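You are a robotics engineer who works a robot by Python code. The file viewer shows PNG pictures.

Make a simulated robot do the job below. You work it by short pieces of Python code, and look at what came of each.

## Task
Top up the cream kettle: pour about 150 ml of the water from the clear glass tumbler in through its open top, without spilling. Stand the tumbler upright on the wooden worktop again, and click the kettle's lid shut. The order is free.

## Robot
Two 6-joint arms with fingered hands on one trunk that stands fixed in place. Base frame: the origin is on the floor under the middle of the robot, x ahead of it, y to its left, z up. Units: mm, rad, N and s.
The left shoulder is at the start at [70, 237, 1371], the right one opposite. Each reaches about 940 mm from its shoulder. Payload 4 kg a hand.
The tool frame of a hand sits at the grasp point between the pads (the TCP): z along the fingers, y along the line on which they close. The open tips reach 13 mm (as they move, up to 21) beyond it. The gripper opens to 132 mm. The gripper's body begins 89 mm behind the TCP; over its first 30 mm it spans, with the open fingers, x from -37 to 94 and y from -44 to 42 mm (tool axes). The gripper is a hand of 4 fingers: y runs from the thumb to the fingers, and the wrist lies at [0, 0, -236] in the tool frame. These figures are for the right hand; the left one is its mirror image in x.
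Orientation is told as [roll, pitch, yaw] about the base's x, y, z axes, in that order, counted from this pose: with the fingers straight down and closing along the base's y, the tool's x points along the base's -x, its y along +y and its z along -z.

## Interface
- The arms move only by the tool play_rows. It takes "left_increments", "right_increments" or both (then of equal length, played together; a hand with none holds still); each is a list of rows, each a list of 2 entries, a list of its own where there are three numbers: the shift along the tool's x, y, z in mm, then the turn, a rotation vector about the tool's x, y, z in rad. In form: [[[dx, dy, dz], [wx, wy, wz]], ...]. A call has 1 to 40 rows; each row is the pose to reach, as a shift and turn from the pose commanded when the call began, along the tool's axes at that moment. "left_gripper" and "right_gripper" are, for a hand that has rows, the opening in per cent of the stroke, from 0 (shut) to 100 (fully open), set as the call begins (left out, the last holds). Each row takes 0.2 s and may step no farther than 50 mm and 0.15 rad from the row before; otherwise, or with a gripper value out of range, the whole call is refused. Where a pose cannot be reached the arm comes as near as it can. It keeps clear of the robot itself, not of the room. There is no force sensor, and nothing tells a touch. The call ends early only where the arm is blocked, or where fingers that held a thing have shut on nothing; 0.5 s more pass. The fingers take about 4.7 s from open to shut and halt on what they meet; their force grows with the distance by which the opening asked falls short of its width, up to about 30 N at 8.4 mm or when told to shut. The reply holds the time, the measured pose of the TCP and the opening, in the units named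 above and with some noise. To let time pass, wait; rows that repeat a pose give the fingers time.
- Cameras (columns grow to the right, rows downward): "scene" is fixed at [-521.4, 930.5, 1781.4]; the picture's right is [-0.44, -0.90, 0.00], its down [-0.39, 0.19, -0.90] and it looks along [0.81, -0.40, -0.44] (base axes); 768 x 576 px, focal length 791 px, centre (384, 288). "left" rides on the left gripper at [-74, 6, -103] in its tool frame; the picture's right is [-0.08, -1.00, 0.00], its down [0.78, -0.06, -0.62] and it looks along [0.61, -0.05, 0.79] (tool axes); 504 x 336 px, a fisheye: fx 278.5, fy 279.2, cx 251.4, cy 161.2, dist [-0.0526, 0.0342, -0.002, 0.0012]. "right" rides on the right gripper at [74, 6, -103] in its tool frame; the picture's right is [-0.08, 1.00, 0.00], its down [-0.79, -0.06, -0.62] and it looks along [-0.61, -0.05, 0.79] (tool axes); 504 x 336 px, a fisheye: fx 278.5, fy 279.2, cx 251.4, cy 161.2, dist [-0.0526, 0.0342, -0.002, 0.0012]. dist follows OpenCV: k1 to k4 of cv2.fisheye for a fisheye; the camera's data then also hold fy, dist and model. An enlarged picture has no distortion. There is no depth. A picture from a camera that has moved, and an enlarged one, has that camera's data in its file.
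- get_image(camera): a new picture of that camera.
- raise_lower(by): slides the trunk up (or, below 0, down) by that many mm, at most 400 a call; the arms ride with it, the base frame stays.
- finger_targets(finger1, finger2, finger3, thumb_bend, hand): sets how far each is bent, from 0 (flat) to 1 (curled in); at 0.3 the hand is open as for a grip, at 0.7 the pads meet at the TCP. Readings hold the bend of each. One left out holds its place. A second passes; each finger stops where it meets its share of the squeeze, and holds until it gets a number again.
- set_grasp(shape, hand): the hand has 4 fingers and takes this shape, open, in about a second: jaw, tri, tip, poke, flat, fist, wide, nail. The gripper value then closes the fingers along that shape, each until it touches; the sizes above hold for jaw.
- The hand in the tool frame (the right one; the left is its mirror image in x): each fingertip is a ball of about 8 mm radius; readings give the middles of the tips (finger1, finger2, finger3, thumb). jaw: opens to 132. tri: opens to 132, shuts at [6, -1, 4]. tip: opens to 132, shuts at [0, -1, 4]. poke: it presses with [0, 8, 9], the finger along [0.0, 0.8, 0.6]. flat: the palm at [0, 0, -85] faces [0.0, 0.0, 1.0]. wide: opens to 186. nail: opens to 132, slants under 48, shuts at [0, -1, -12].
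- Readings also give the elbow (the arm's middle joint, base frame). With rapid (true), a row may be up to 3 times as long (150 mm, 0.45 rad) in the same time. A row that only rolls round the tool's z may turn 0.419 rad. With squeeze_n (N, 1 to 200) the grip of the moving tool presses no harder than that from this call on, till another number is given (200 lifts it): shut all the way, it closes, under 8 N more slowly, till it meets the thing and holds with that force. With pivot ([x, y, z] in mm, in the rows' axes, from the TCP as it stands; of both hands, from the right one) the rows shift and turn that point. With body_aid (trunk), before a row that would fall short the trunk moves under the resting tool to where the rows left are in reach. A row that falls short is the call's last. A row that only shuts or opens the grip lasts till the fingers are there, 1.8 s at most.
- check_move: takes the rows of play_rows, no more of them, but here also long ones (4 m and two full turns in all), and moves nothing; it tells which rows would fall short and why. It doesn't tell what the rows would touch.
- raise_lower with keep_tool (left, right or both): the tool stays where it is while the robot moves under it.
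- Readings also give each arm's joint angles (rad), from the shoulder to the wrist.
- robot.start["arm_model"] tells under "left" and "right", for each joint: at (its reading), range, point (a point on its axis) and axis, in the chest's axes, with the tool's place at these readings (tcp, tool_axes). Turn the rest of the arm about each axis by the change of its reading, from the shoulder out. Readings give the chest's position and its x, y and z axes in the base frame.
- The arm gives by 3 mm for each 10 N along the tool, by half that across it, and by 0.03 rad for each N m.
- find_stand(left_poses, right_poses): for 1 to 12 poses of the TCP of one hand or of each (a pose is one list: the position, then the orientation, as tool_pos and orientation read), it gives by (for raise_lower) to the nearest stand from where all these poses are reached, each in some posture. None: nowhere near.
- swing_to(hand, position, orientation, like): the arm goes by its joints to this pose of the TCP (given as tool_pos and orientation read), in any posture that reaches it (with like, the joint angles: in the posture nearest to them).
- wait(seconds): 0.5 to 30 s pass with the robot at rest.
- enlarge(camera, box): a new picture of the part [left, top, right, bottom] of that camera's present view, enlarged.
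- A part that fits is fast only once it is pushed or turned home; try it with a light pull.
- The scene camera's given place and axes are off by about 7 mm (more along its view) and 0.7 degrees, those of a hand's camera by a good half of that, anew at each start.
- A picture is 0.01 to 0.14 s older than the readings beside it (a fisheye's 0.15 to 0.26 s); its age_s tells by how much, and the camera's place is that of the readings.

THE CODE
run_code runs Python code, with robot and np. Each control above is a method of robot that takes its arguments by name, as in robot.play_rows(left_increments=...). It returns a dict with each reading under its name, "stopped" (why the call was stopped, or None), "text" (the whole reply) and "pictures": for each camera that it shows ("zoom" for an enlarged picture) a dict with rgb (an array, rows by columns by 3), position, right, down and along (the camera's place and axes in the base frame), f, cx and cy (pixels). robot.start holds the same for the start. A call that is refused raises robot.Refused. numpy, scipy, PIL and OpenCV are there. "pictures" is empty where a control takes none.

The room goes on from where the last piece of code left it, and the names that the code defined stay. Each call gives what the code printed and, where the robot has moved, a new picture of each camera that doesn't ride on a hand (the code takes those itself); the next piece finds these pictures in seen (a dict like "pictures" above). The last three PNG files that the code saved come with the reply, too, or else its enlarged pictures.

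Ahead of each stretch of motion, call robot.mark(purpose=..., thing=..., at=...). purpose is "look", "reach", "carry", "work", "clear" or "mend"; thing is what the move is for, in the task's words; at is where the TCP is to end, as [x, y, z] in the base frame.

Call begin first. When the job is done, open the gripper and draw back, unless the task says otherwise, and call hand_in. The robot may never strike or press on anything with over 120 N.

Request:
begin()

```text
The code runs in /workdir/runs/start0.
t: 0.0
left_tool_pos: [264.8, 401.4, 1434.7]
left_orientation: [-0.001, 0.0, 0.0]
left_opening: 131.7
left_shape: jaw
left_bend: [0.3, 0.3, 0.3, 0.3]
left_fingertips: [[-22.6, 73.6, 5.0], [0.4, 74.0, 5.4], [23.2, 73.7, 5.0], [-0.4, -76.1, 4.7]]
left_joint angles: [0.658, 2.192, 0.0, 2.133, -0.733, 1.847, -1.103]
left_elbow: [-31.9, 526.2, 1552.8]
right_tool_pos: [435.1, -369.1, 1296.5]
right_orientation: [0.001, -0.001, 0.0]
right_opening: 131.7
right_shape: jaw
right_bend: [0.3, 0.3, 0.3, 0.3]
right_fingertips: [[22.8, 74.0, 5.1], [-0.2, 74.1, 5.7], [-22.8, 74.0, 5.1], [-0.2, -75.4, 4.0]]
right_joint angles: [-0.082, 2.532, 0.0, 2.037, -0.688, 1.115, 1.861]
right_elbow: [122.5, -443.3, 1660.2]
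trunk travel left (down, up): [-854.0, 86.0]
chest position: [-0.3, -0.6, 1371.0]
chest axes: [[1.0, 0.0, -0.0002], [0.0, 1.0, -0.0001], [0.0002, 0.0001, 1.0]]
at 0 s; pictures: scene
```

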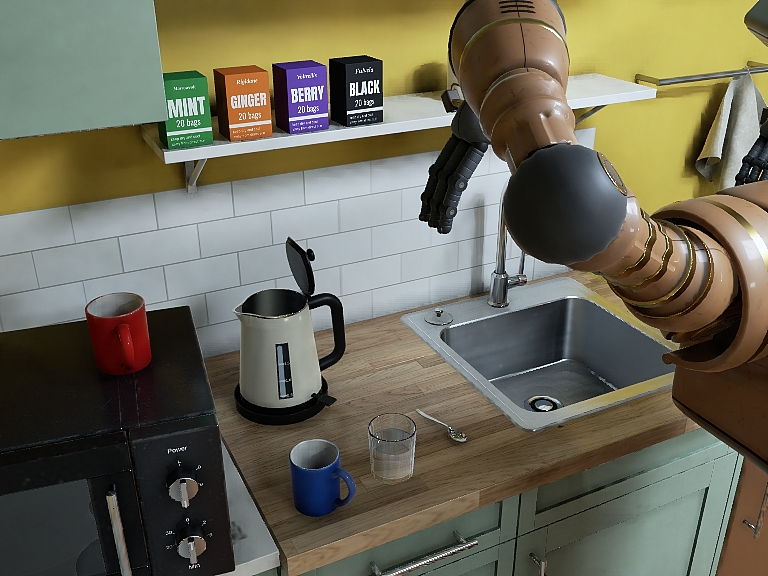

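```python
import json
from PIL import Image
s=robot.start
print(s.keys())
for k,v in s.items():
    if k not in ('pictures','text'): print(k, v)
p=s['pictures']['scene']
print({k:v for k,v in p.items() if k!='rgb'})
L=robot.get_image(camera='left'); R=robot.get_image(camera='right')
print(L['text'])
for n,x in (('left',L),('right',R)):
    q=x['pictures'][n]; print({k:v for k,v in q.items() if k!='rgb'})
    Image.fromarray(q['rgb']).resize((1008,672),Image.LANCZOS).save(n+'0.png')
z=robot.enlarge(camera='scene',box=[200,220,480,540])
q=z['pictures']['zoom']; print({k:v for k,v in q.items() if k!='rgb'}, q['rgb'].shape)
Image.fromarray(q['rgb']).save('z.png')
```

```text
dict_keys(['stopped', 'text', 't', 'left_tool_pos', 'left_orientation', 'left_opening', 'left_shape', 'left_bend', 'left_fingertips', 'left_joint angles', 'left_elbow', 'right_tool_pos', 'right_orientation', 'right_opening', 'right_shape', 'right_bend', 'right_fingertips', 'right_joint angles', 'right_elbow', 'trunk travel left (down, up)', 'chest position', 'chest axes', 'pictures', 'arm_model'])
stopped None
t 0.0
left_tool_pos [264.8, 401.4, 1434.7]
left_orientation [-0.001, 0.0, 0.0]
left_opening 131.7
left_shape jaw
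left_bend [0.3, 0.3, 0.3, 0.3]
left_fingertips [[-22.6, 73.6, 5.0], [0.4, 74.0, 5.4], [23.2, 73.7, 5.0], [-0.4, -76.1, 4.7]]
left_joint angles [0.658, 2.192, 0.0, 2.133, -0.733, 1.847, -1.103]
left_elbow [-31.9, 526.2, 1552.8]
right_tool_pos [435.1, -369.1, 1296.5]
right_orientation [0.001, -0.001, 0.0]
right_opening 131.7
right_shape jaw
right_bend [0.3, 0.3, 0.3, 0.3]
right_fingertips [[22.8, 74.0, 5.1], [-0.2, 74.1, 5.7], [-22.8, 74.0, 5.1], [-0.2, -75.4, 4.0]]
right_joint angles [-0.082, 2.532, 0.0, 2.037, -0.688, 1.115, 1.861]
right_elbow [122.5, -443.3, 1660.2]
trunk travel left (down, up) [-854.0, 86.0]
chest position [-0.3, -0.6, 1371.0]
chest axes [[1.0, 0.0, -0.0002], [0.0, 1.0, -0.0001], [0.0002, 0.0001, 1.0]]
arm_model {'left': {'at': [0.65869, 2.19126, 0.0, 2.13244, -0.73286, 1.84726, -1.10375], 'range': [[-1.15192, 2.96706], [-0.40143, 2.56563], [0.0, 0.0], [0.03491, 2.51327], [-2.86234, 2.86234], [-2.00713, 2.00713], [-3.00197, 3.00197]], 'point': [[69.7, 163.7, 0.3], [69.7, 236.6, 0.3], [31.4, 324.1, 49.7], [-33.2, 528.2, 184.2], [64.5, 502.4, 236.4], [264.0, 401.7, 299.9], [264.0, 401.7, 244.9]], 'axis': [[0.0, -1.0, -0.0001], [0.7907, 0.0, 0.6122], [0.0, 0.0, 0.0], [0.4981, 0.5815, -0.6433], [-0.8588, 0.4334, -0.2732], [0.4504, 0.8928, 0.0003], [-0.0005, -0.0001, 1.0]], 'slides': [False, False, False, False, False, False, False], 'tcp': [264.1, 401.7, 63.6], 'tool_axes': [[-1.0, 0.0001, -0.0005], [0.0001, 1.0, 0.0001], [0.0005, 0.0001, -1.0]]}, 'right': {'at': [-0.08116, 2.5323, 0.0, 2.03732, -0.68783, 1.11492, 1.86104], 'range': [[-1.15192, 2.96706], [-0.40143, 2.56563], [0.0, 0.0], [0.03491, 2.51327], [-2.86234, 2.86234], [-2.00713, 2.00713], [-3.00197, 3.00197]], 'point': [[69.7, -163.9, 0.2], [69.7, -236.8, 0.2], [76.8, -298.4, 88.1], [124.7, -442.0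, 290.6], [234.6, -429.8, 264.2], [434.4, -370.0, 162.1], [434.4, -370.0, 107.1]], 'axis': [[0.0, -1.0, -0.0001], [-0.9967, 0.0, 0.0809], [0.0, 0.0, 0.0], [0.0463, 0.82, 0.5705], [0.8604, 0.2574, -0.4399], [-0.2864, 0.9581, 0.0005], [0.0003, 0.0006, -1.0]], 'slides': [False, False, False, False, False, False, False], 'tcp': [434.5, -369.9, -74.3], 'tool_axes': [[-1.0, -0.0003, -0.0003], [-0.0003, 1.0, 0.0006], [0.0003, 0.0006, -1.0]]}}
{'position': array([-521.4,  930.5, 1781.4]), 'right': array([-0.4423, -0.8969,  0.    ]), 'down': array([-0.3949,  0.1948, -0.8978]), 'along': array([ 0.8052, -0.3971, -0.4404]), 'f': 791.3, 'cx': 384.0, 'cy': 288.0, 'age_s': 0.048}
taken
{'position': array([ 338.5,  408.6, 1536.4]), 'right': array([ 7.640e-02, -9.971e-01,  7.000e-04]), 'down': array([-0.7849, -0.0598,  0.6167]), 'along': array([-0.6149, -0.0477, -0.7871]), 'f': 278.5, 'cx': 251.4, 'cy': 161.2, 'fy': 279.2, 'dist': array([-0.0526,  0.0342, -0.002 ,  0.0012]), 'model': 'fisheye', 'age_s': 0.171}
{'position': array([ 359. , -364. , 1400.3]), 'right': array([0.0777, 0.997 , 0.0016]), 'down': array([ 0.784 , -0.0619,  0.6177]), 'along': array([ 0.616 , -0.0468, -0.7863]), 'f': 278.5, 'cx': 251.4, 'cy': 161.2, 'fy': 279.2, 'dist': array([-0.0526,  0.0342, -0.002 ,  0.0012]), 'model': 'fisheye', 'age_s': 0.174}
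{'position': array([-521.4,  930.5, 1781.4]), 'right': array([-0.4423, -0.8969,  0.    ]), 'down': array([-0.3949,  0.1948, -0.8978]), 'along': array([ 0.8052, -0.3971, -0.4404]), 'f': 1424.3, 'cx': 463.2, 'cy': 122.4, 'age_s': 0.048} (576, 768, 3)
at 0 s; pictures: left0.png, right0.png, z.png
```

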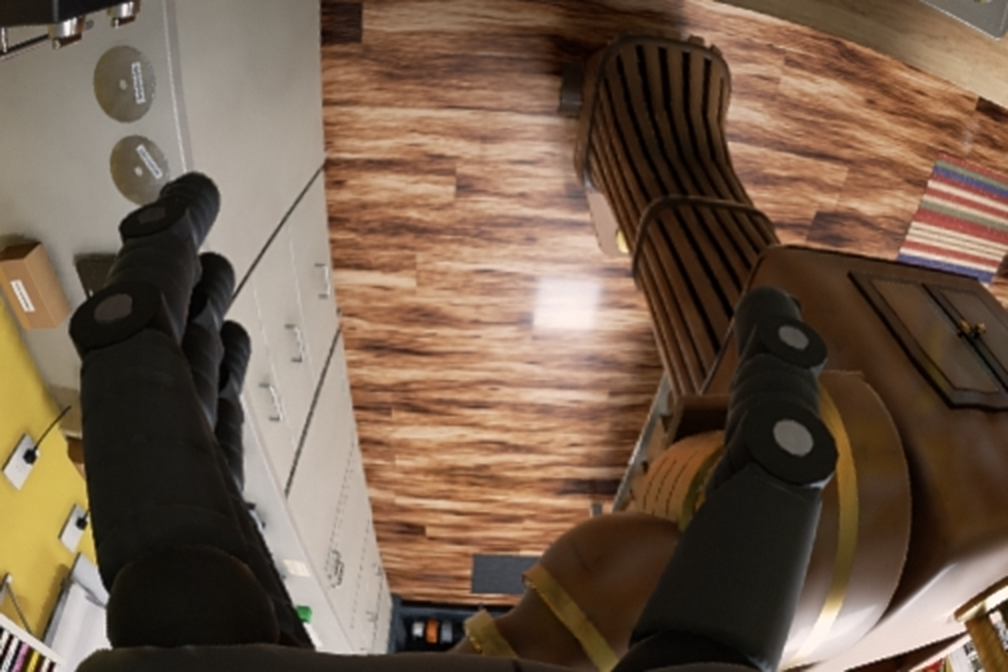

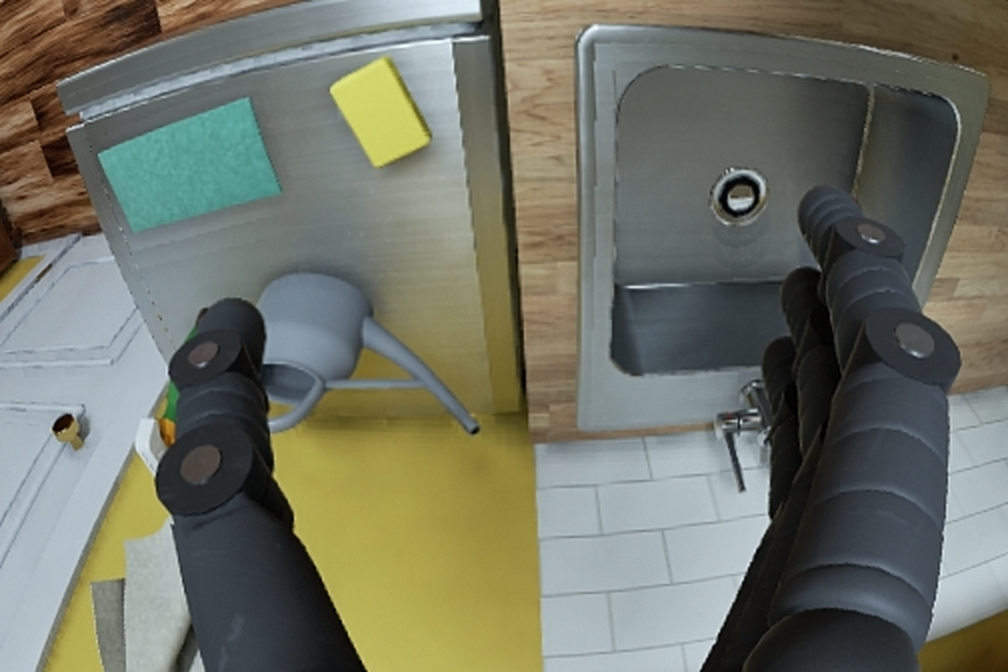

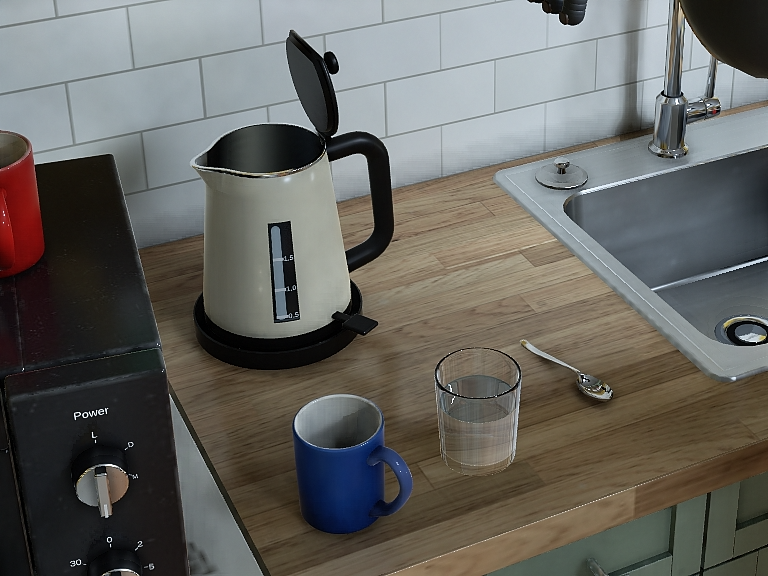

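```python
Z={}
def zoom(name,cam,box):
    z=robot.enlarge(camera=cam,box=box); q=z['pictures']['zoom']; Z[name]=q
    Image.fromarray(q['rgb']).save(name+'.png'); print(name,q['f'],q['cx'],q['cy'],q['rgb'].shape); return q
zoom('glass','scene',[328,400,456,496])
zoom('ktop','scene',[220,226,364,334])
zoom('kbot','scene',[215,325,359,433])
R0=R['pictures']['right'];L0=L['pictures']['left'];S0=robot.start['pictures']['scene']
```

```text
glass 4747.6 336.0 -672.0 (576, 768, 3)
ktop 4220.1 874.7 330.7 (576, 768, 3)
kbot 4220.1 901.3 -197.3 (576, 768, 3)
at 0 s; pictures: glass.png, ktop.png, kbot.png
```

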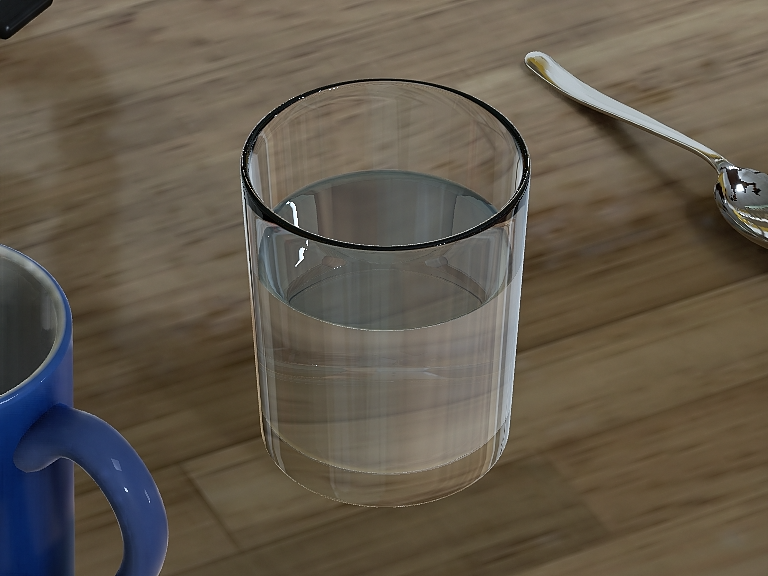

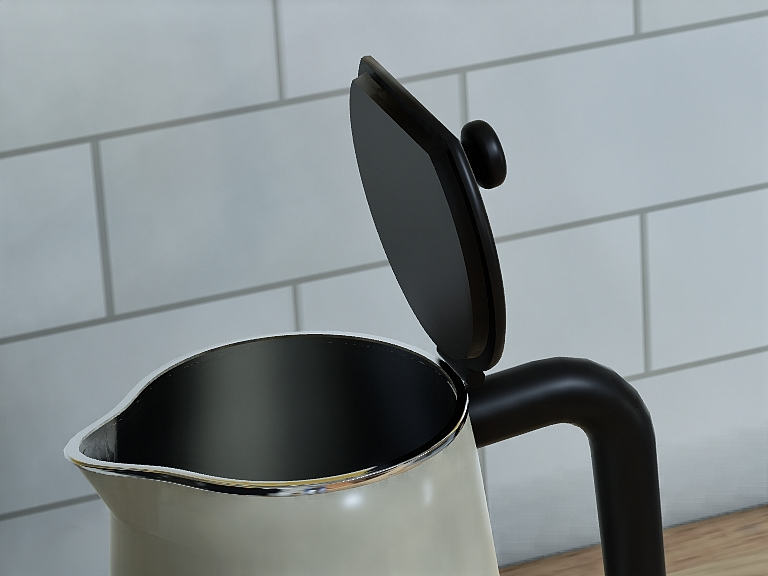

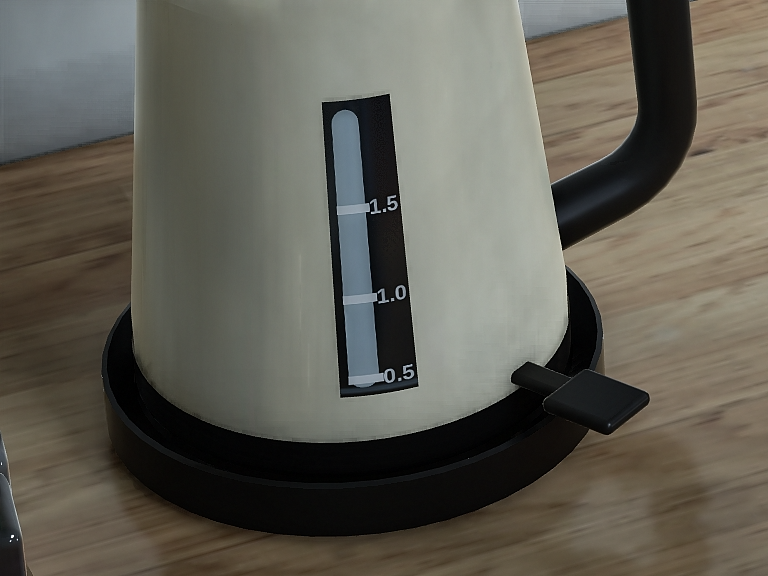

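```python
import cv2
def axes(q): return np.array([q['right'],q['down'],q['along']],float)
def ray(q,u,v):
    A=axes(q)
    if q.get('model')=='fisheye':
        K=np.array([[q['f'],0,q['cx']],[0,q['fy'],q['cy']],[0,0,1]])
        x=(u-q['cx'])/q['f']; y=(v-q['cy'])/q['fy']; td=np.hypot(x,y); t=td; k=q['dist']
        for _ in range(20):
            t=t-(t*(1+k[0]*t**2+k[1]*t**4+k[2]*t**6+k[3]*t**8)-td)/(1+3*k[0]*t**2+5*k[1]*t**4+7*k[2]*t**6+9*k[3]*t**8)
        d=np.array([np.sin(t)*x/max(td,1e-9),np.sin(t)*y/max(td,1e-9),np.cos(t)])
    else:
        d=np.array([(u-q['cx'])/q['f'],(v-q['cy'])/q.get('fy',q['f']),1.0])
    d=d@A; return np.array(q['position'],float), d/np.linalg.norm(d)
def proj(q,P):
    P=np.atleast_2d(np.array(P,float)); c=(P-q['position'])@axes(q).T
    if q.get('model')=='fisheye':
        r=np.hypot(c[:,0],c[:,1]); t=np.arctan2(r,c[:,2]); k=q['dist']
        td=t*(1+k[0]*t**2+k[1]*t**4+k[2]*t**6+k[3]*t**8)
        return np.c_[q['cx']+q['f']*td*c[:,0]/r, q['cy']+q['fy']*td*c[:,1]/r]
    return np.c_[q['cx']+q['f']*c[:,0]/c[:,2], q['cy']+q.get('fy',q['f'])*c[:,1]/c[:,2]]
def onz(q,u,v,z):
    o,d=ray(q,u,v); return o+d*(z-o[2])/d[2]
def tri(*rs):
    A=np.zeros((3,3));b=np.zeros(3)
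    for o,d in rs:
        M=np.eye(3)-np.outer(d,d);A+=M;b+=M@o
    P=np.linalg.solve(A,b)
    return P,[round(float(np.linalg.norm(np.cross(P-o,d))),1) for o,d in rs]
np.set_printoptions(precision=3,suppress=True)
print(tri(ray(S0,543,404),ray(R0,370,98.5)))
zoom('sink','scene',[390,250,690,475])
zoom('rsink','right',[260,0,504,163])
zoom('rsink2','right',[250,130,450,263])
```

```text
(array([675.091, -63.008, 746.424]), [3.7, 3.7])
sink 2025.7 -15.4 97.3 (576, 768, 3)
rsink 316.3 -10.0 413.8 (504, 504, 3)
rsink2 528.0 2.5 160.6 (504, 504, 3)
at 0 s; pictures: sink.png, rsink.png, rsink2.png
```

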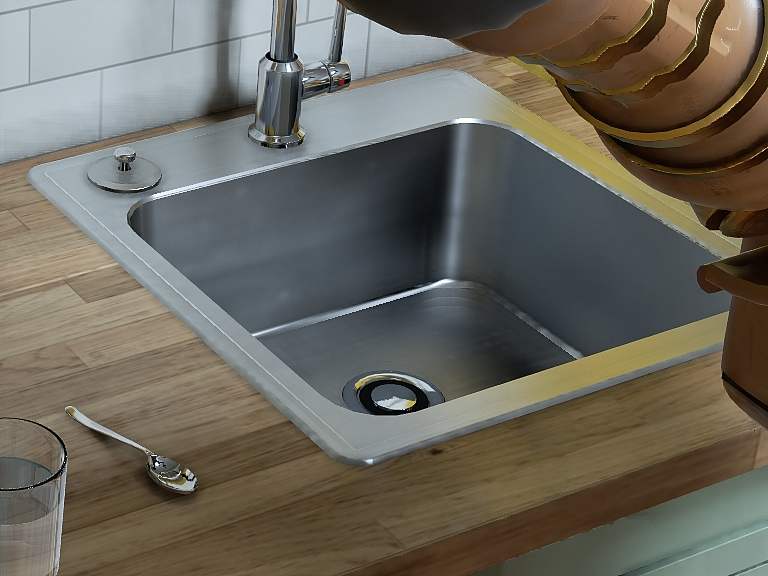

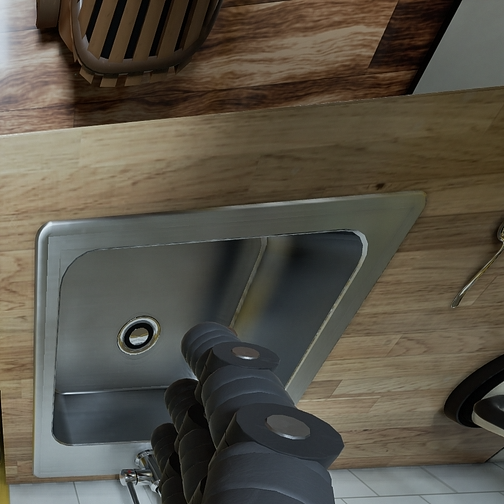

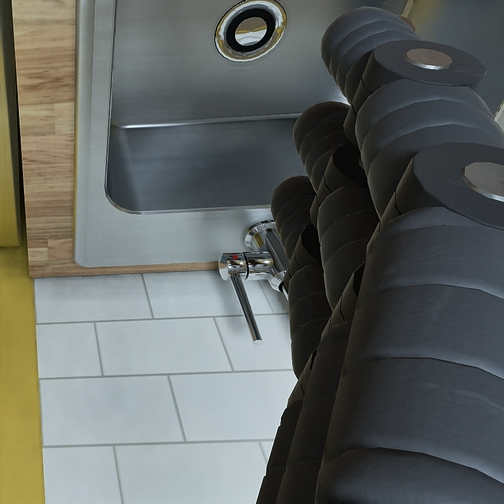

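```python
print('knot',tri(ray(Z['sink'],434,451),ray(Z['rsink'],379.5,186)))
print('spoon',tri(ray(Z['sink'],68,409),ray(Z['rsink'],453,307)))
print('corner',tri(ray(Z['sink'],352,464),ray(Z['rsink'],424,194)))
print('drain',tri(ray(Z['sink'],393.5,397),ray(Z['rsink2'],250.5,31)))
print('red',tri(ray(Z['sink'],342,82),ray(Z['rsink2'],236,256)))
print('far corner',tri(ray(Z['sink'],452,69),ray(Z['rsink2'],78,264)))
zoom('r3','right',[430,20,504,140])
zoom('r4','right',[400,0,504,220])
```

```text
knot (array([412.053, 114.69 , 915.054]), [5.9, 5.9])
spoon (array([577.297, 324.508, 916.413]), [8.4, 8.4])
corner (array([425.291, 176.258, 914.986]), [5.7, 5.7])
drain (array([674.201, -62.646, 746.036]), [5.8, 5.8])
red (array([ 861.097, -120.602,  966.299]), [5.2, 5.2])
far corner (array([ 923.997, -304.003,  913.505]), [4.2, 4.2])
r3 645.8 -494.4 559.4 (504, 504, 3)
r4 373.3 -164.9 385.6 (504, 504, 3)
at 0 s; pictures: r3.png, r4.png
```

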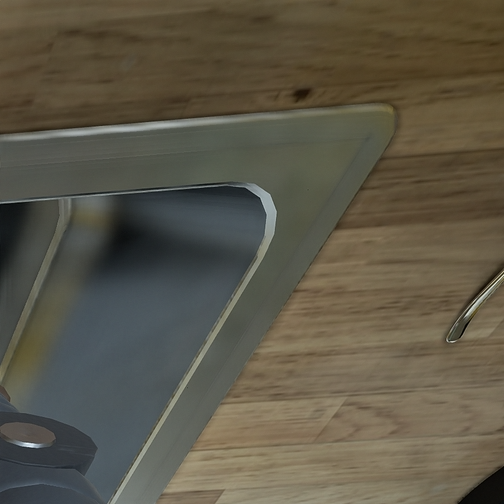

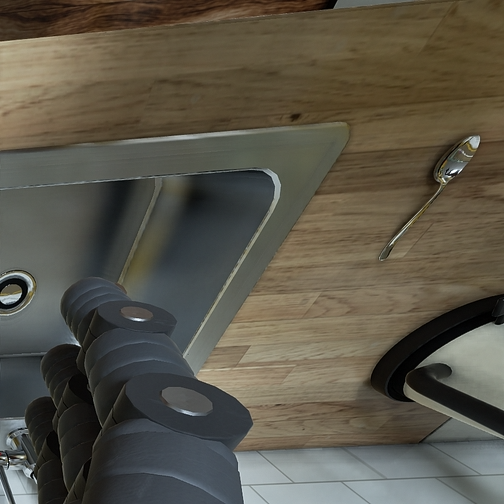

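```python
from scipy.optimize import least_squares
zt=912
G=Z['glass']
def circ_fit(q,pts,z):
    P=np.array([onz(q,u,v,z) for u,v in pts])[:,:2]
    r=least_squares(lambda c:np.hypot(*(P-c[:2]).T)-c[2],[*P.mean(0),40]);return r.x,np.abs(r.fun).max()
gb=[(263,440),(275,465),(300,486),(340,502),(385,507),(430,501),(470,486),(497,461),(508,437)]
print('glass bottom',circ_fit(G,gb,zt))
gt=[(241,160),(262,117),(310,90),(385,78),(460,90),(510,118),(531,162),(510,208),(460,238),(385,250),(310,239),(262,207)]
for h in (80,85,90,95,100): print(h,circ_fit(G,gt,zt+h))
kb=[(107,430),(130,472),(180,506),(250,528),(340,536),(430,527),(510,497),(570,455)]
print('kettle base',circ_fit(Z['kbot'],kb,zt))
kt=[(150,375),(220,345),(310,331),(390,339),(440,360),(469,400),(450,440),(400,470),(330,489),(270,493),(220,488)]
for h in (180,190,200,210,220): print(h,circ_fit(Z['ktop'],kt,zt+h))
zq=z['pictures']['zoom']
print('mug',circ_fit(zq,[(301,510),(312,525),(340,533),(365,527),(378,515)],zt))
print('edge',onz(zq,300,568,zt),onz(zq,760,432,zt),'left edge',onz(zq,170,392,zt),onz(zq,265,570,zt))
print('wall',onz(zq,150,246,zt),onz(zq,480,168,zt))
zoom('hand','scene',[400,70,640,250])
zoom('l1','left',[150,0,504,120])
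zoom('l2','left',[0,0,300,100])
```

```text
glass bottom (array([430.722, 445.737,  35.092]), np.float64(0.33145088029522896))
80 (array([443.859, 439.07 ,  40.252]), np.float64(0.6478600576579439))
85 (array([437.745, 442.183,  39.997]), np.float64(0.6437565607645368))
90 (array([431.631, 445.296,  39.743]), np.float64(0.6396530640928901))
95 (array([425.517, 448.408,  39.488]), np.float64(0.6355495672658265))
100 (array([419.403, 451.521,  39.233]), np.float64(0.6314460705007789))
kettle base (array([721.318, 538.384,  91.147]), np.float64(1.1525493998373122))
180 (array([773.546, 522.874,  62.594]), np.float64(0.9066738138256909))
190 (array([754.762, 528.787,  61.687]), np.float64(0.8935221775633124))
200 (array([735.978, 534.699,  60.779]), np.float64(0.8803705410303877))
210 (array([717.195, 540.612,  59.871]), np.float64(0.867218904887288))
220 (array([698.411, 546.525,  58.963]), np.float64(0.8540672684400406))
mug (array([418.849, 588.141,  36.133]), np.float64(0.5225889385392222))
edge [361.321 649.186 912.   ] [336.561 189.549 912.   ] left edge [648.787 680.373 912.   ] [372.192 676.526 912.   ]
wall [934.881 623.592 912.   ] [937.67  186.561 912.   ]
hand 2532.1 -51.2 697.6 (576, 768, 3)
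l1 243.6 108.1 396.4 (504, 504, 3)
l2 278.3 447.2 426.4 (504, 504, 3)
at 0 s; pictures: hand.png, l1.png, l2.png
```

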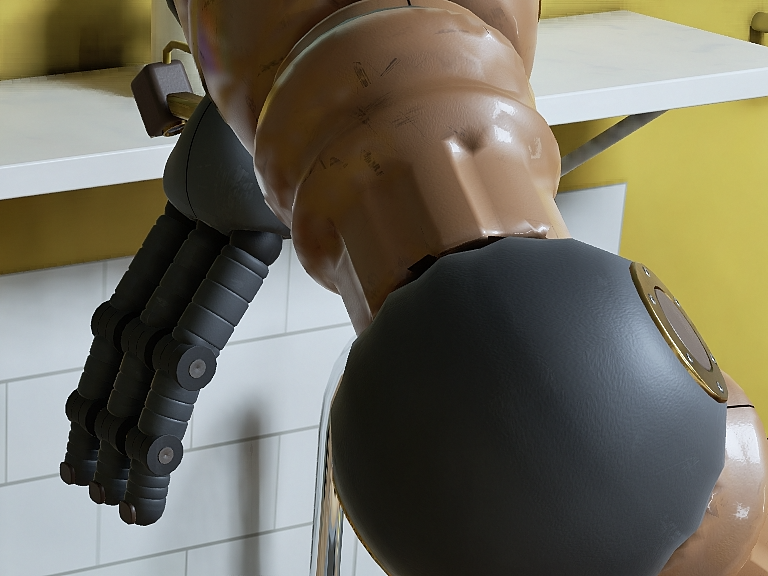

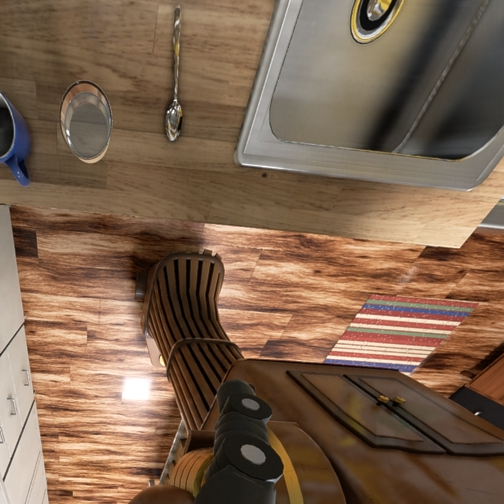

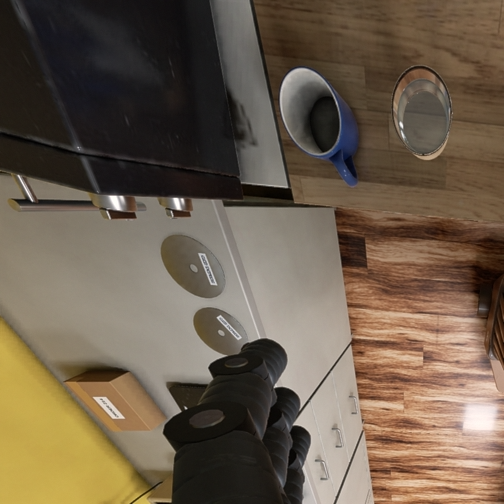

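```python
zoom('l3','left',[130,0,330,10])
zoom('l4','left',[270,0,470,10])
zoom('spoon','scene',[400,390,580,525])
```

```text
l3 570.5 311.9 633.5 (504, 504, 3)
l4 433.8 -32.9 582.0 (504, 504, 3)
spoon 3376.1 -68.3 -435.2 (576, 768, 3)
at 0 s; pictures: l3.png, l4.png, spoon.png
```

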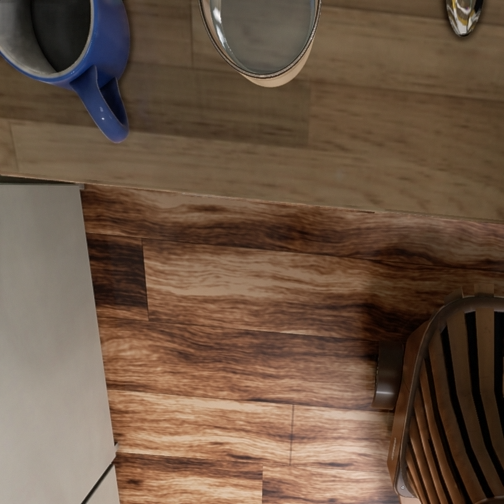

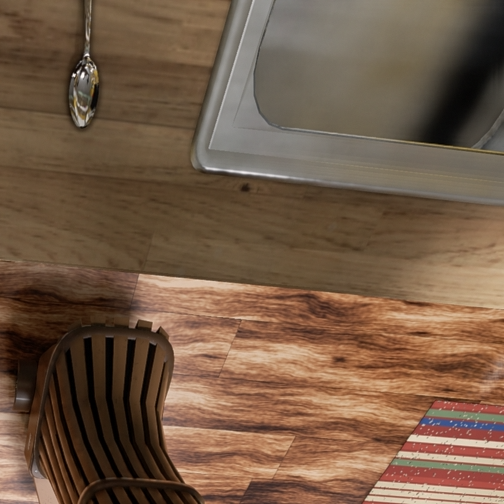

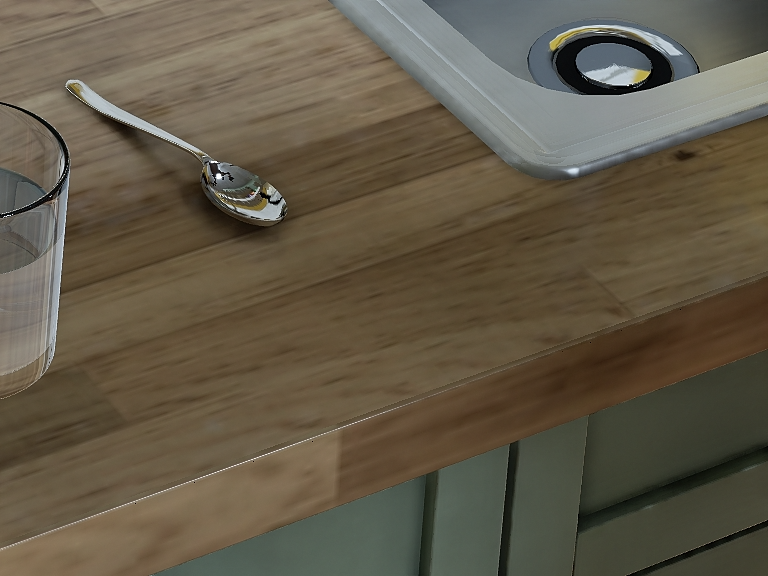

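```python
from scipy.spatial.transform import Rotation as Rot
segs=[]
lsd=cv2.createLineSegmentDetector()
for box in ([0,160,256,352],[200,140,456,332],[0,0,256,192],[512,384,768,576],[280,400,536,576],[0,384,256,576],[512,0,768,192]):
    q=robot.enlarge(camera='scene',box=box)['pictures']['zoom']
    g=cv2.cvtColor(q['rgb'],cv2.COLOR_RGB2GRAY); ls=lsd.detect(g)[0].reshape(-1,4)
    for x1,y1,x2,y2 in ls:
        if np.hypot(x2-x1,y2-y1)>60:
            d1=ray(q,x1+.5,y1+.5)[1];d2=ray(q,x2+.5,y2+.5)[1];n=np.cross(d1,d2);segs.append((n/np.linalg.norm(n),np.linalg.norm(n)))
N=np.array([s[0] for s in segs]);W=np.array([s[1] for s in segs]);print(len(N))
w=np.zeros(3)
for th in (0.05,0.03,0.015,0.008,0.005):
    Rm=Rot.from_rotvec(w).as_matrix();D=np.abs(N@Rm.T);k=D.argmin(1);m=D.min(1)<th
    r=least_squares(lambda w:((N[m]@Rot.from_rotvec(w).as_matrix().T)[np.arange(m.sum()),k[m]])*W[m]/0.05,w,loss='soft_l1',f_scale=0.002);w=r.x
    print(th,m.sum(),np.bincount(k[m]),np.degrees(w),np.std(r.fun))
w_lines=w
def toolR(o):
    return Rot.from_euler('xyz',o).as_matrix()@np.diag([-1.,1,-1])
st=robot.start
tips=np.array(st['left_tool_pos'])+np.array(st['left_fingertips'])@toolR(st['left_orientation']).T
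print(tips,proj(Z['hand'],tips))
zoom('tips','scene',[400,190,480,250])
```

```text
282
0.05 239 [ 14 135  90] [ 0.083 -0.25  -0.338] 0.005471693160537171
0.03 233 [ 13 132  88] [ 0.083 -0.256 -0.339] 0.00303419042823032
0.015 230 [ 12 132  86] [ 0.083 -0.256 -0.34 ] 0.002287590603657413
0.008 221 [ 11 126  84] [ 0.082 -0.26  -0.341] 0.0019153587950659873
0.005 206 [  9 119  78] [ 0.081 -0.263 -0.344] 0.0014205888436615054
[[ 287.4    474.995 1429.626]
 [ 264.4    475.395 1429.226]
 [ 241.6    475.095 1429.626]
 [ 265.2    325.295 1430.076]] [[ 79.145 460.807]
 [107.293 481.172]
 [137.956 499.859]
 [428.656 419.125]]
tips 7596.2 -153.6 940.8 (576, 768, 3)
at 0 s; pictures: tips.png
```

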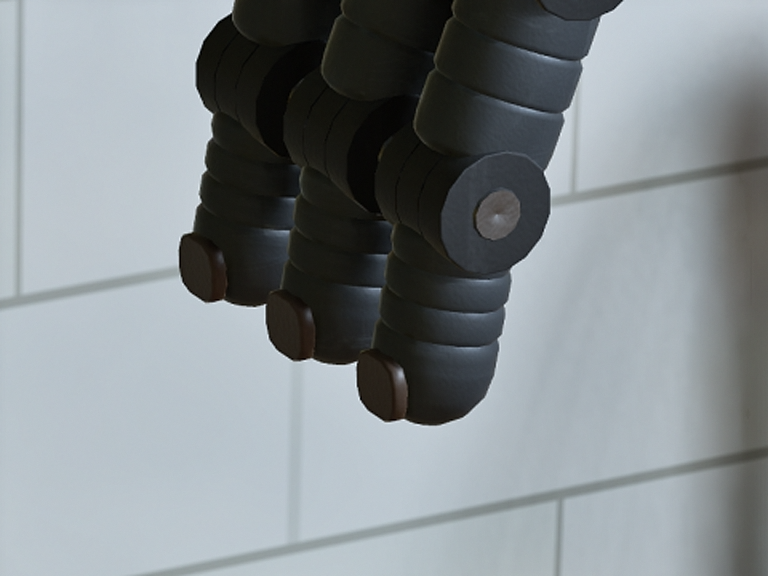

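```python
CAMOF={}
for n in Z: CAMOF[n]='scene' if abs(Z[n]['position'][0]+521.4)<1 else ('left' if Z[n]['position'][1]>0 else 'right')
Z['S0']=S0;CAMOF['S0']='scene';Z['zq']=zq;CAMOF['zq']='scene'
def zoom(name,cam,box,save=True):
    z=robot.enlarge(camera=cam,box=box); q=z['pictures']['zoom']; Z[name]=q;CAMOF[name]=cam
    if save: Image.fromarray(q['rgb']).save(name+'.png')
    return q
CAL={'scene':np.zeros(6),'left':np.zeros(6),'right':np.zeros(6)}
def corr(q,cam,c=None):
    c=CAL[cam] if c is None else c
    A=axes(q); q2=dict(q)
    if cam=='scene': dp=c[:3]; w=c[3:]
    else: dp=c[:3]@A; w=c[3:]@A
    B=A@Rot.from_rotvec(w).as_matrix().T
    q2['position']=np.array(q['position'])+dp; q2['right'],q2['down'],q2['along']=B
    return q2
def C(n): return corr(Z[n],CAMOF[n])
FE={'knot':[('spoon',683,155),('r3',302,95),('l4',245,187)],
'sp1':[('spoon',68,82),('r3',450,342),('l1',178,6)],
'sp2':[('spoon',282,218),('r4',477,136),('l4',82,127)],
'st1':[('spoon',127,420),('l3',309,145)],
'st2':[('spoon',82,367),('l3',310,82)],
'drain':[('spoon',613,63),('rsink2',250.5,31),('l1',377,7)],
'red':[('sink',342,82),('rsink2',236,256)],
'corner':[('spoon',545,178),('r3',392,108),('l4',195,168)],
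'corner2':[('rsink',41,225),('l1',474,190)],
}
flat=['knot','st1','st2']
KNOWN=[('tips',253,244,tips[0]),('tips',341,301,tips[1]),('tips',433,362,tips[2])]
def BA(verbose=True):
    names=list(FE)
    P0=[tri(*[ray(C(n),u,v) for n,u,v in FE[k]])[0] for k in names]
    x0=np.r_[CAL['scene'],CAL['left'],CAL['right'],912,np.ravel(P0)]
    def f(x):
        c={'scene':x[:6],'left':x[6:12],'right':x[12:18]};P=x[19:].reshape(-1,3);r=[]
        Q={n:corr(Z[n],CAMOF[n],c[CAMOF[n]]) for n in set([o[0] for k in names for o in FE[k]]+[o[0] for o in KNOWN])}
        for k,p in zip(names,P):
            for n,u,v in FE[k]:
                o,d=ray(Q[n],u,v); r+=list(np.cross(p-o,d)/(2.0 if 'corner' in k else 1.0))
            if k in flat: r.append((p[2]-x[18])/0.3)
        for n,u,v,p in KNOWN:
            o,d=ray(Q[n],u,v); r+=list(np.cross(p-o,d)/1.5)
        r+=list(x[:3]/5)+list((x[3:6]-w_lines)/np.radians([0.07,0.07,0.25]))
        for a in (6,12): r+=list(x[a:a+3]/2.5)+list(x[a+3:a+6]/np.radians(0.3))
        return np.array(r)
    s=least_squares(f,x0,x_scale='jac');x=s.x
    CAL['scene'],CAL['left'],CAL['right']=x[:6],x[6:12],x[12:18]
    sd=np.sqrt(np.diag(np.linalg.inv(s.jac.T@s.jac)))
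    if verbose:
        for k in CAL: print(k,CAL[k][:3],np.degrees(CAL[k][3:]))
        print('zt',x[18],sd[18],'cost',s.cost)
        for i,k in enumerate(names): print(k,*tri(*[ray(C(n),u,v) for n,u,v in FE[k]]),sd[19+3*i:22+3*i])
    return x[18]
zt=BA()
print('glass bottom',circ_fit(C('glass'),gb,zt))
for h in (85,90,95): print(h,circ_fit(C('glass'),gt,zt+h))
print('kettle base',circ_fit(C('kbot'),kb,zt))
for h in (200,205,210,215): print(h,circ_fit(C('ktop'),kt,zt+h))
print('mug',circ_fit(C('zq'),[(301,510),(312,525),(340,533),(365,527),(378,515)],zt))
```

```text
scene [ 5.064  5.301 -1.907] [ 0.092 -0.26  -0.382]
left [ 0.629  1.613 -0.339] [ 0.308  0.383 -0.126]
right [-0.507 -2.555  1.605] [ 0.2   -0.085 -0.56 ]
zt 913.0475730545978 2.4021299368299838 cost 12.15451554433798
knot [410.958 112.496 913.113] [0.7, 0.4, 0.9] [2.243 2.041 2.393]
sp1 [575.721 323.345 914.486] [0.5, 0.3, 0.2] [2.755 1.885 2.854]
sp2 [438.891 299.269 925.099] [1.5, 0.9, 0.7] [2.387 1.816 2.749]
st1 [368.33  410.536 913.386] [0.7, 0.7] [2.213 1.61  2.415]
st2 [405.49  411.494 912.488] [0.8, 0.8] [2.268 1.628 2.416]
drain [670.66  -64.81  746.705] [1.0, 0.5, 1.2] [3.177 2.639 3.172]
red [ 856.347 -121.41   966.817] [0.0, 0.0] [3.889 2.687 2.548]
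corner [422.311 173.298 912.76 ] [2.1, 1.1, 1.4] [2.554 2.318 2.981]
corner2 [ 422.879 -304.726  918.123] [0.7, 0.7] [2.71  3.129 3.951]
glass bottom (array([436.948, 445.783,  35.074]), np.float64(0.30153782091205983))
85 (array([443.852, 441.974,  40.12 ]), np.float64(0.604331489110173))
90 (array([437.708, 445.134,  39.864]), np.float64(0.6004647327648271))
95 (array([431.564, 448.293,  39.607]), np.float64(0.5965979766926992))
kettle base (array([730.196, 535.773,  91.384]), np.float64(1.2522032423223237))
200 (array([745.432, 531.602,  61.304]), np.float64(1.0529032851108013))
205 (array([735.965, 534.635,  60.844]), np.float64(1.0450038847194492))
210 (array([726.499, 537.667,  60.384]), np.float64(1.0371044843291912))
215 (array([717.032, 540.7  ,  59.924]), np.float64(1.0292050839081384))
mug (array([426.258, 588.26 ,  36.173]), np.float64(0.5693719380725071))
at 0 s; pictures: none, as the robot has not moved
```

```python
acc=[robot.enlarge(camera='scene',box=[328,400,456,496])['pictures']['zoom']['rgb'].astype(float) for _ in range(4)]
im=np.mean(acc,0)
crop=im[60:520,220:550]
c=np.clip((crop-30)*1.7,0,255).astype(np.uint8)
Image.fromarray(c).resize((990,1380),Image.BICUBIC).save('gl.png')
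zoom('l5','left',[60,0,400,4])
```

```text
at 0 s; pictures: gl.png, l5.png
```

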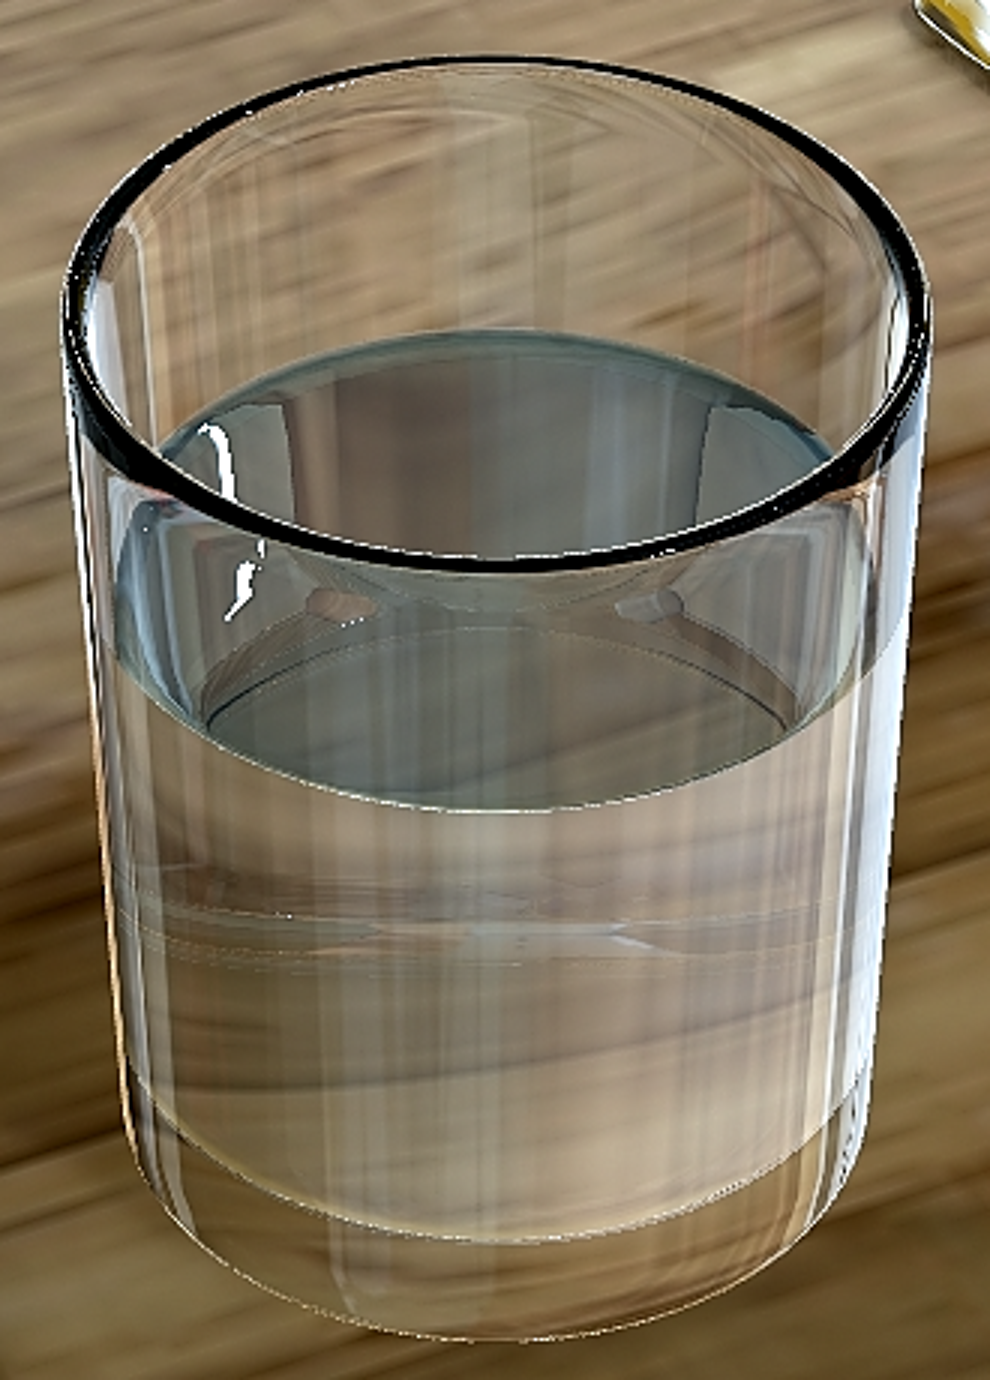

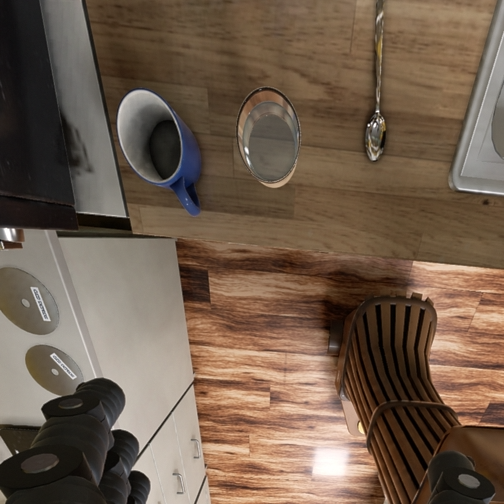

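```python
def g2(p): return [(220+u/3,60+v/3) for u,v in p]
Gq=C('glass')
rim_o=g2([(61,310),(100,205),(200,128),(300,86),(400,62),(495,55),(600,63),(700,88),(800,135),(880,200),(932,310)])
rim_i=g2([(84,310),(120,420),(200,484),(300,530),(400,553),(500,559),(600,553),(700,532),(800,484),(870,425),(908,320)])
bot=g2([(140,1170),(165,1215),(230,1273),(330,1320),(420,1337),(500,1342),(600,1333),(700,1306),(780,1263),(840,1205),(862,1160)])
wb=g2([(165,440),(220,397),(300,358),(400,335),(500,328),(600,337),(700,365),(780,403),(832,447)])
wf=g2([(200,732),(300,780),(400,804),(500,812),(600,805),(700,780),(800,729)])
ib=g2([(200,1153),(300,1207),(400,1234),(500,1243),(600,1234),(700,1205),(800,1143)])
print('bot',circ_fit(Gq,bot,zt))
for h in (89,90,91,92): print(h,circ_fit(Gq,rim_o,zt+h),circ_fit(Gq,rim_i,zt+h))
for h in (58,60,62,64): print('w',h,circ_fit(Gq,wb+wf,zt+h),circ_fit(Gq,wb,zt+h),circ_fit(Gq,wf,zt+h))
for h in (8,10,12,14): print('ib',h,circ_fit(Gq,ib,zt+h))
lr=[(237,135),(245,102),(265,87),(288,100),(300,137),(293,170),(272,183),(247,167)]
for h in (88,90,92): print('L',h,circ_fit(C('l5'),lr,zt+h))
```

```text
bot (array([436.954, 445.388,  35.51 ]), np.float64(0.306593859134928))
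89 (array([438.448, 444.932,  39.784]), np.float64(0.3284620215523546)) (array([438.463, 444.746,  37.912]), np.float64(0.33111389706160566))
90 (array([437.219, 445.563,  39.733]), np.float64(0.3280395325685248)) (array([437.235, 445.378,  37.863]), np.float64(0.33068799700438234))
91 (array([435.991, 446.195,  39.681]), np.float64(0.3276170434731185)) (array([436.007, 446.009,  37.814]), np.float64(0.33026209690360275))
92 (array([434.763, 446.826,  39.63 ]), np.float64(0.3271945543915393)) (array([434.779, 446.641,  37.766]), np.float64(0.32983619686395116))
w 58 (array([440.978, 443.518,  36.702]), np.float64(0.2629215360452122)) (array([441.616, 443.255,  36.145]), np.float64(0.19564218882315032)) (array([441.719, 443.01 ,  37.497]), np.float64(0.08852113573519205))
w 60 (array([438.61 , 444.736,  36.611]), np.float64(0.26227109848254315)) (array([439.246, 444.473,  36.056]), np.float64(0.19515819253804523)) (array([439.349, 444.23 ,  37.404]), np.float64(0.08830214471858966))
w 62 (array([436.242, 445.954,  36.52 ]), np.float64(0.2616206608383749)) (array([436.876, 445.692,  35.967]), np.float64(0.19467419630136362)) (array([436.979, 445.449,  37.311]), np.float64(0.08808315352217022))
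w 64 (array([433.874, 447.172,  36.43 ]), np.float64(0.26097022329430786)) (array([434.506, 446.91 ,  35.877]), np.float64(0.19419020001432585)) (array([434.609, 446.668,  37.218]), np.float64(0.08786416231418315))
ib 8 (array([441.164, 443.574,  35.629]), np.float64(0.1128123886363781))
ib 10 (array([438.933, 444.721,  35.546]), np.float64(0.11254955881232576))
ib 12 (array([436.702, 445.868,  35.463]), np.float64(0.11228672932293193))
ib 14 (array([434.471, 447.014,  35.38 ]), np.float64(0.11202389972183369))
L 88 (array([434.604, 446.256,  38.975]), np.float64(0.9919832817900911))
L 90 (array([434.242, 446.113,  38.829]), np.float64(0.9882860917642802))
L 92 (array([433.88 , 445.97 ,  38.684]), np.float64(0.984588901170298))
at 0 s; pictures: none, as the robot has not moved
```

```python
def onp(q,u,v,n,p0):
    o,d=ray(q,u,v);n=np.array(n,float); return o+d*((np.array(p0)-o)@n)/(d@n)
S=C('S0');Q=C('zq')
print('wall',onz(Q,150,246,zt),onz(Q,480,168,zt))
xw=onz(Q,150,246,zt)[0]
b=onp(S,420,94,[1,0,0],[xw,0,0]);b2=onp(S,596,73,[1,0,0],[xw,0,0]);print('shelf back',b,b2)
print('shelf front',onz(S,164,153,b[2]),onz(S,656,89,b[2]))
print('cab',onp(S,140,125,[1,0,0],[xw,0,0]),[onp(S,166,120,[1,0,0],[x,0,0]) for x in (600,650)])
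print('mw bottom front right',tri(ray(S,235,570),ray(C('l2'),243,198)))
print('mw top front right',[onz(S,216,413,z) for z in (1150,1170,1190)],[onz(S,190,306,z) for z in (1150,1170,1190)])
print('edge',onz(C('l3'),84,184,zt),onz(C('l3'),500,221,zt))
K=C('ktop')
print('spout',onz(K,65,452,1121),'hinge',onz(K,475,378,1126),onz(K,442,349,1126))
Rl=toolR(st['left_orientation']);pl=np.array(st['left_tool_pos'])
for n,u,v in (('tips',497,214),('hand',198,368),('hand',258,240)):
    print((onp(C(n),u,v,[1,0,0],[231 if v!=240 else 241.6,0,0])-pl)@Rl)
zoom('lid','scene',[250,230,362,314])
zoom('mw','scene',[0,270,408,576])
```

```text
wall [947.148 619.427 913.048] [945.843 181.397 913.048]
shelf back [ 947.148  118.607 1418.332] [ 947.148 -351.779 1420.26 ]
shelf front [ 754.222  696.97  1418.332] [ 756.065 -354.688 1418.332]
cab [ 947.148  696.789 1420.298] [array([ 600.   ,  717.442, 1508.326]), array([ 650.   ,  707.662, 1496.181])]
mw bottom front right (array([326.96 , 752.041, 927.087]), [1.2, 1.2])
mw top front right [array([ 395.391,  739.405, 1150.   ]), array([ 366.424,  745.644, 1170.   ]), array([ 337.457,  751.884, 1190.   ])] [array([ 731.052,  690.517, 1150.   ]), array([ 691.42,  698.31, 1170.  ]), array([ 651.789,  706.103, 1190.   ])]
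edge [326.656 600.522 913.048] [330.763 236.681 913.048]
spout [ 735.451  616.182 1121.   ] hinge [ 715.154  475.636 1126.   ] [ 741.651  477.493 1126.   ]
[ 33.8    71.749 -17.762]
[ 33.8    59.279 -49.395]
[ 23.2    28.963 -90.419]
at 0 s; pictures: lid.png, mw.png
```

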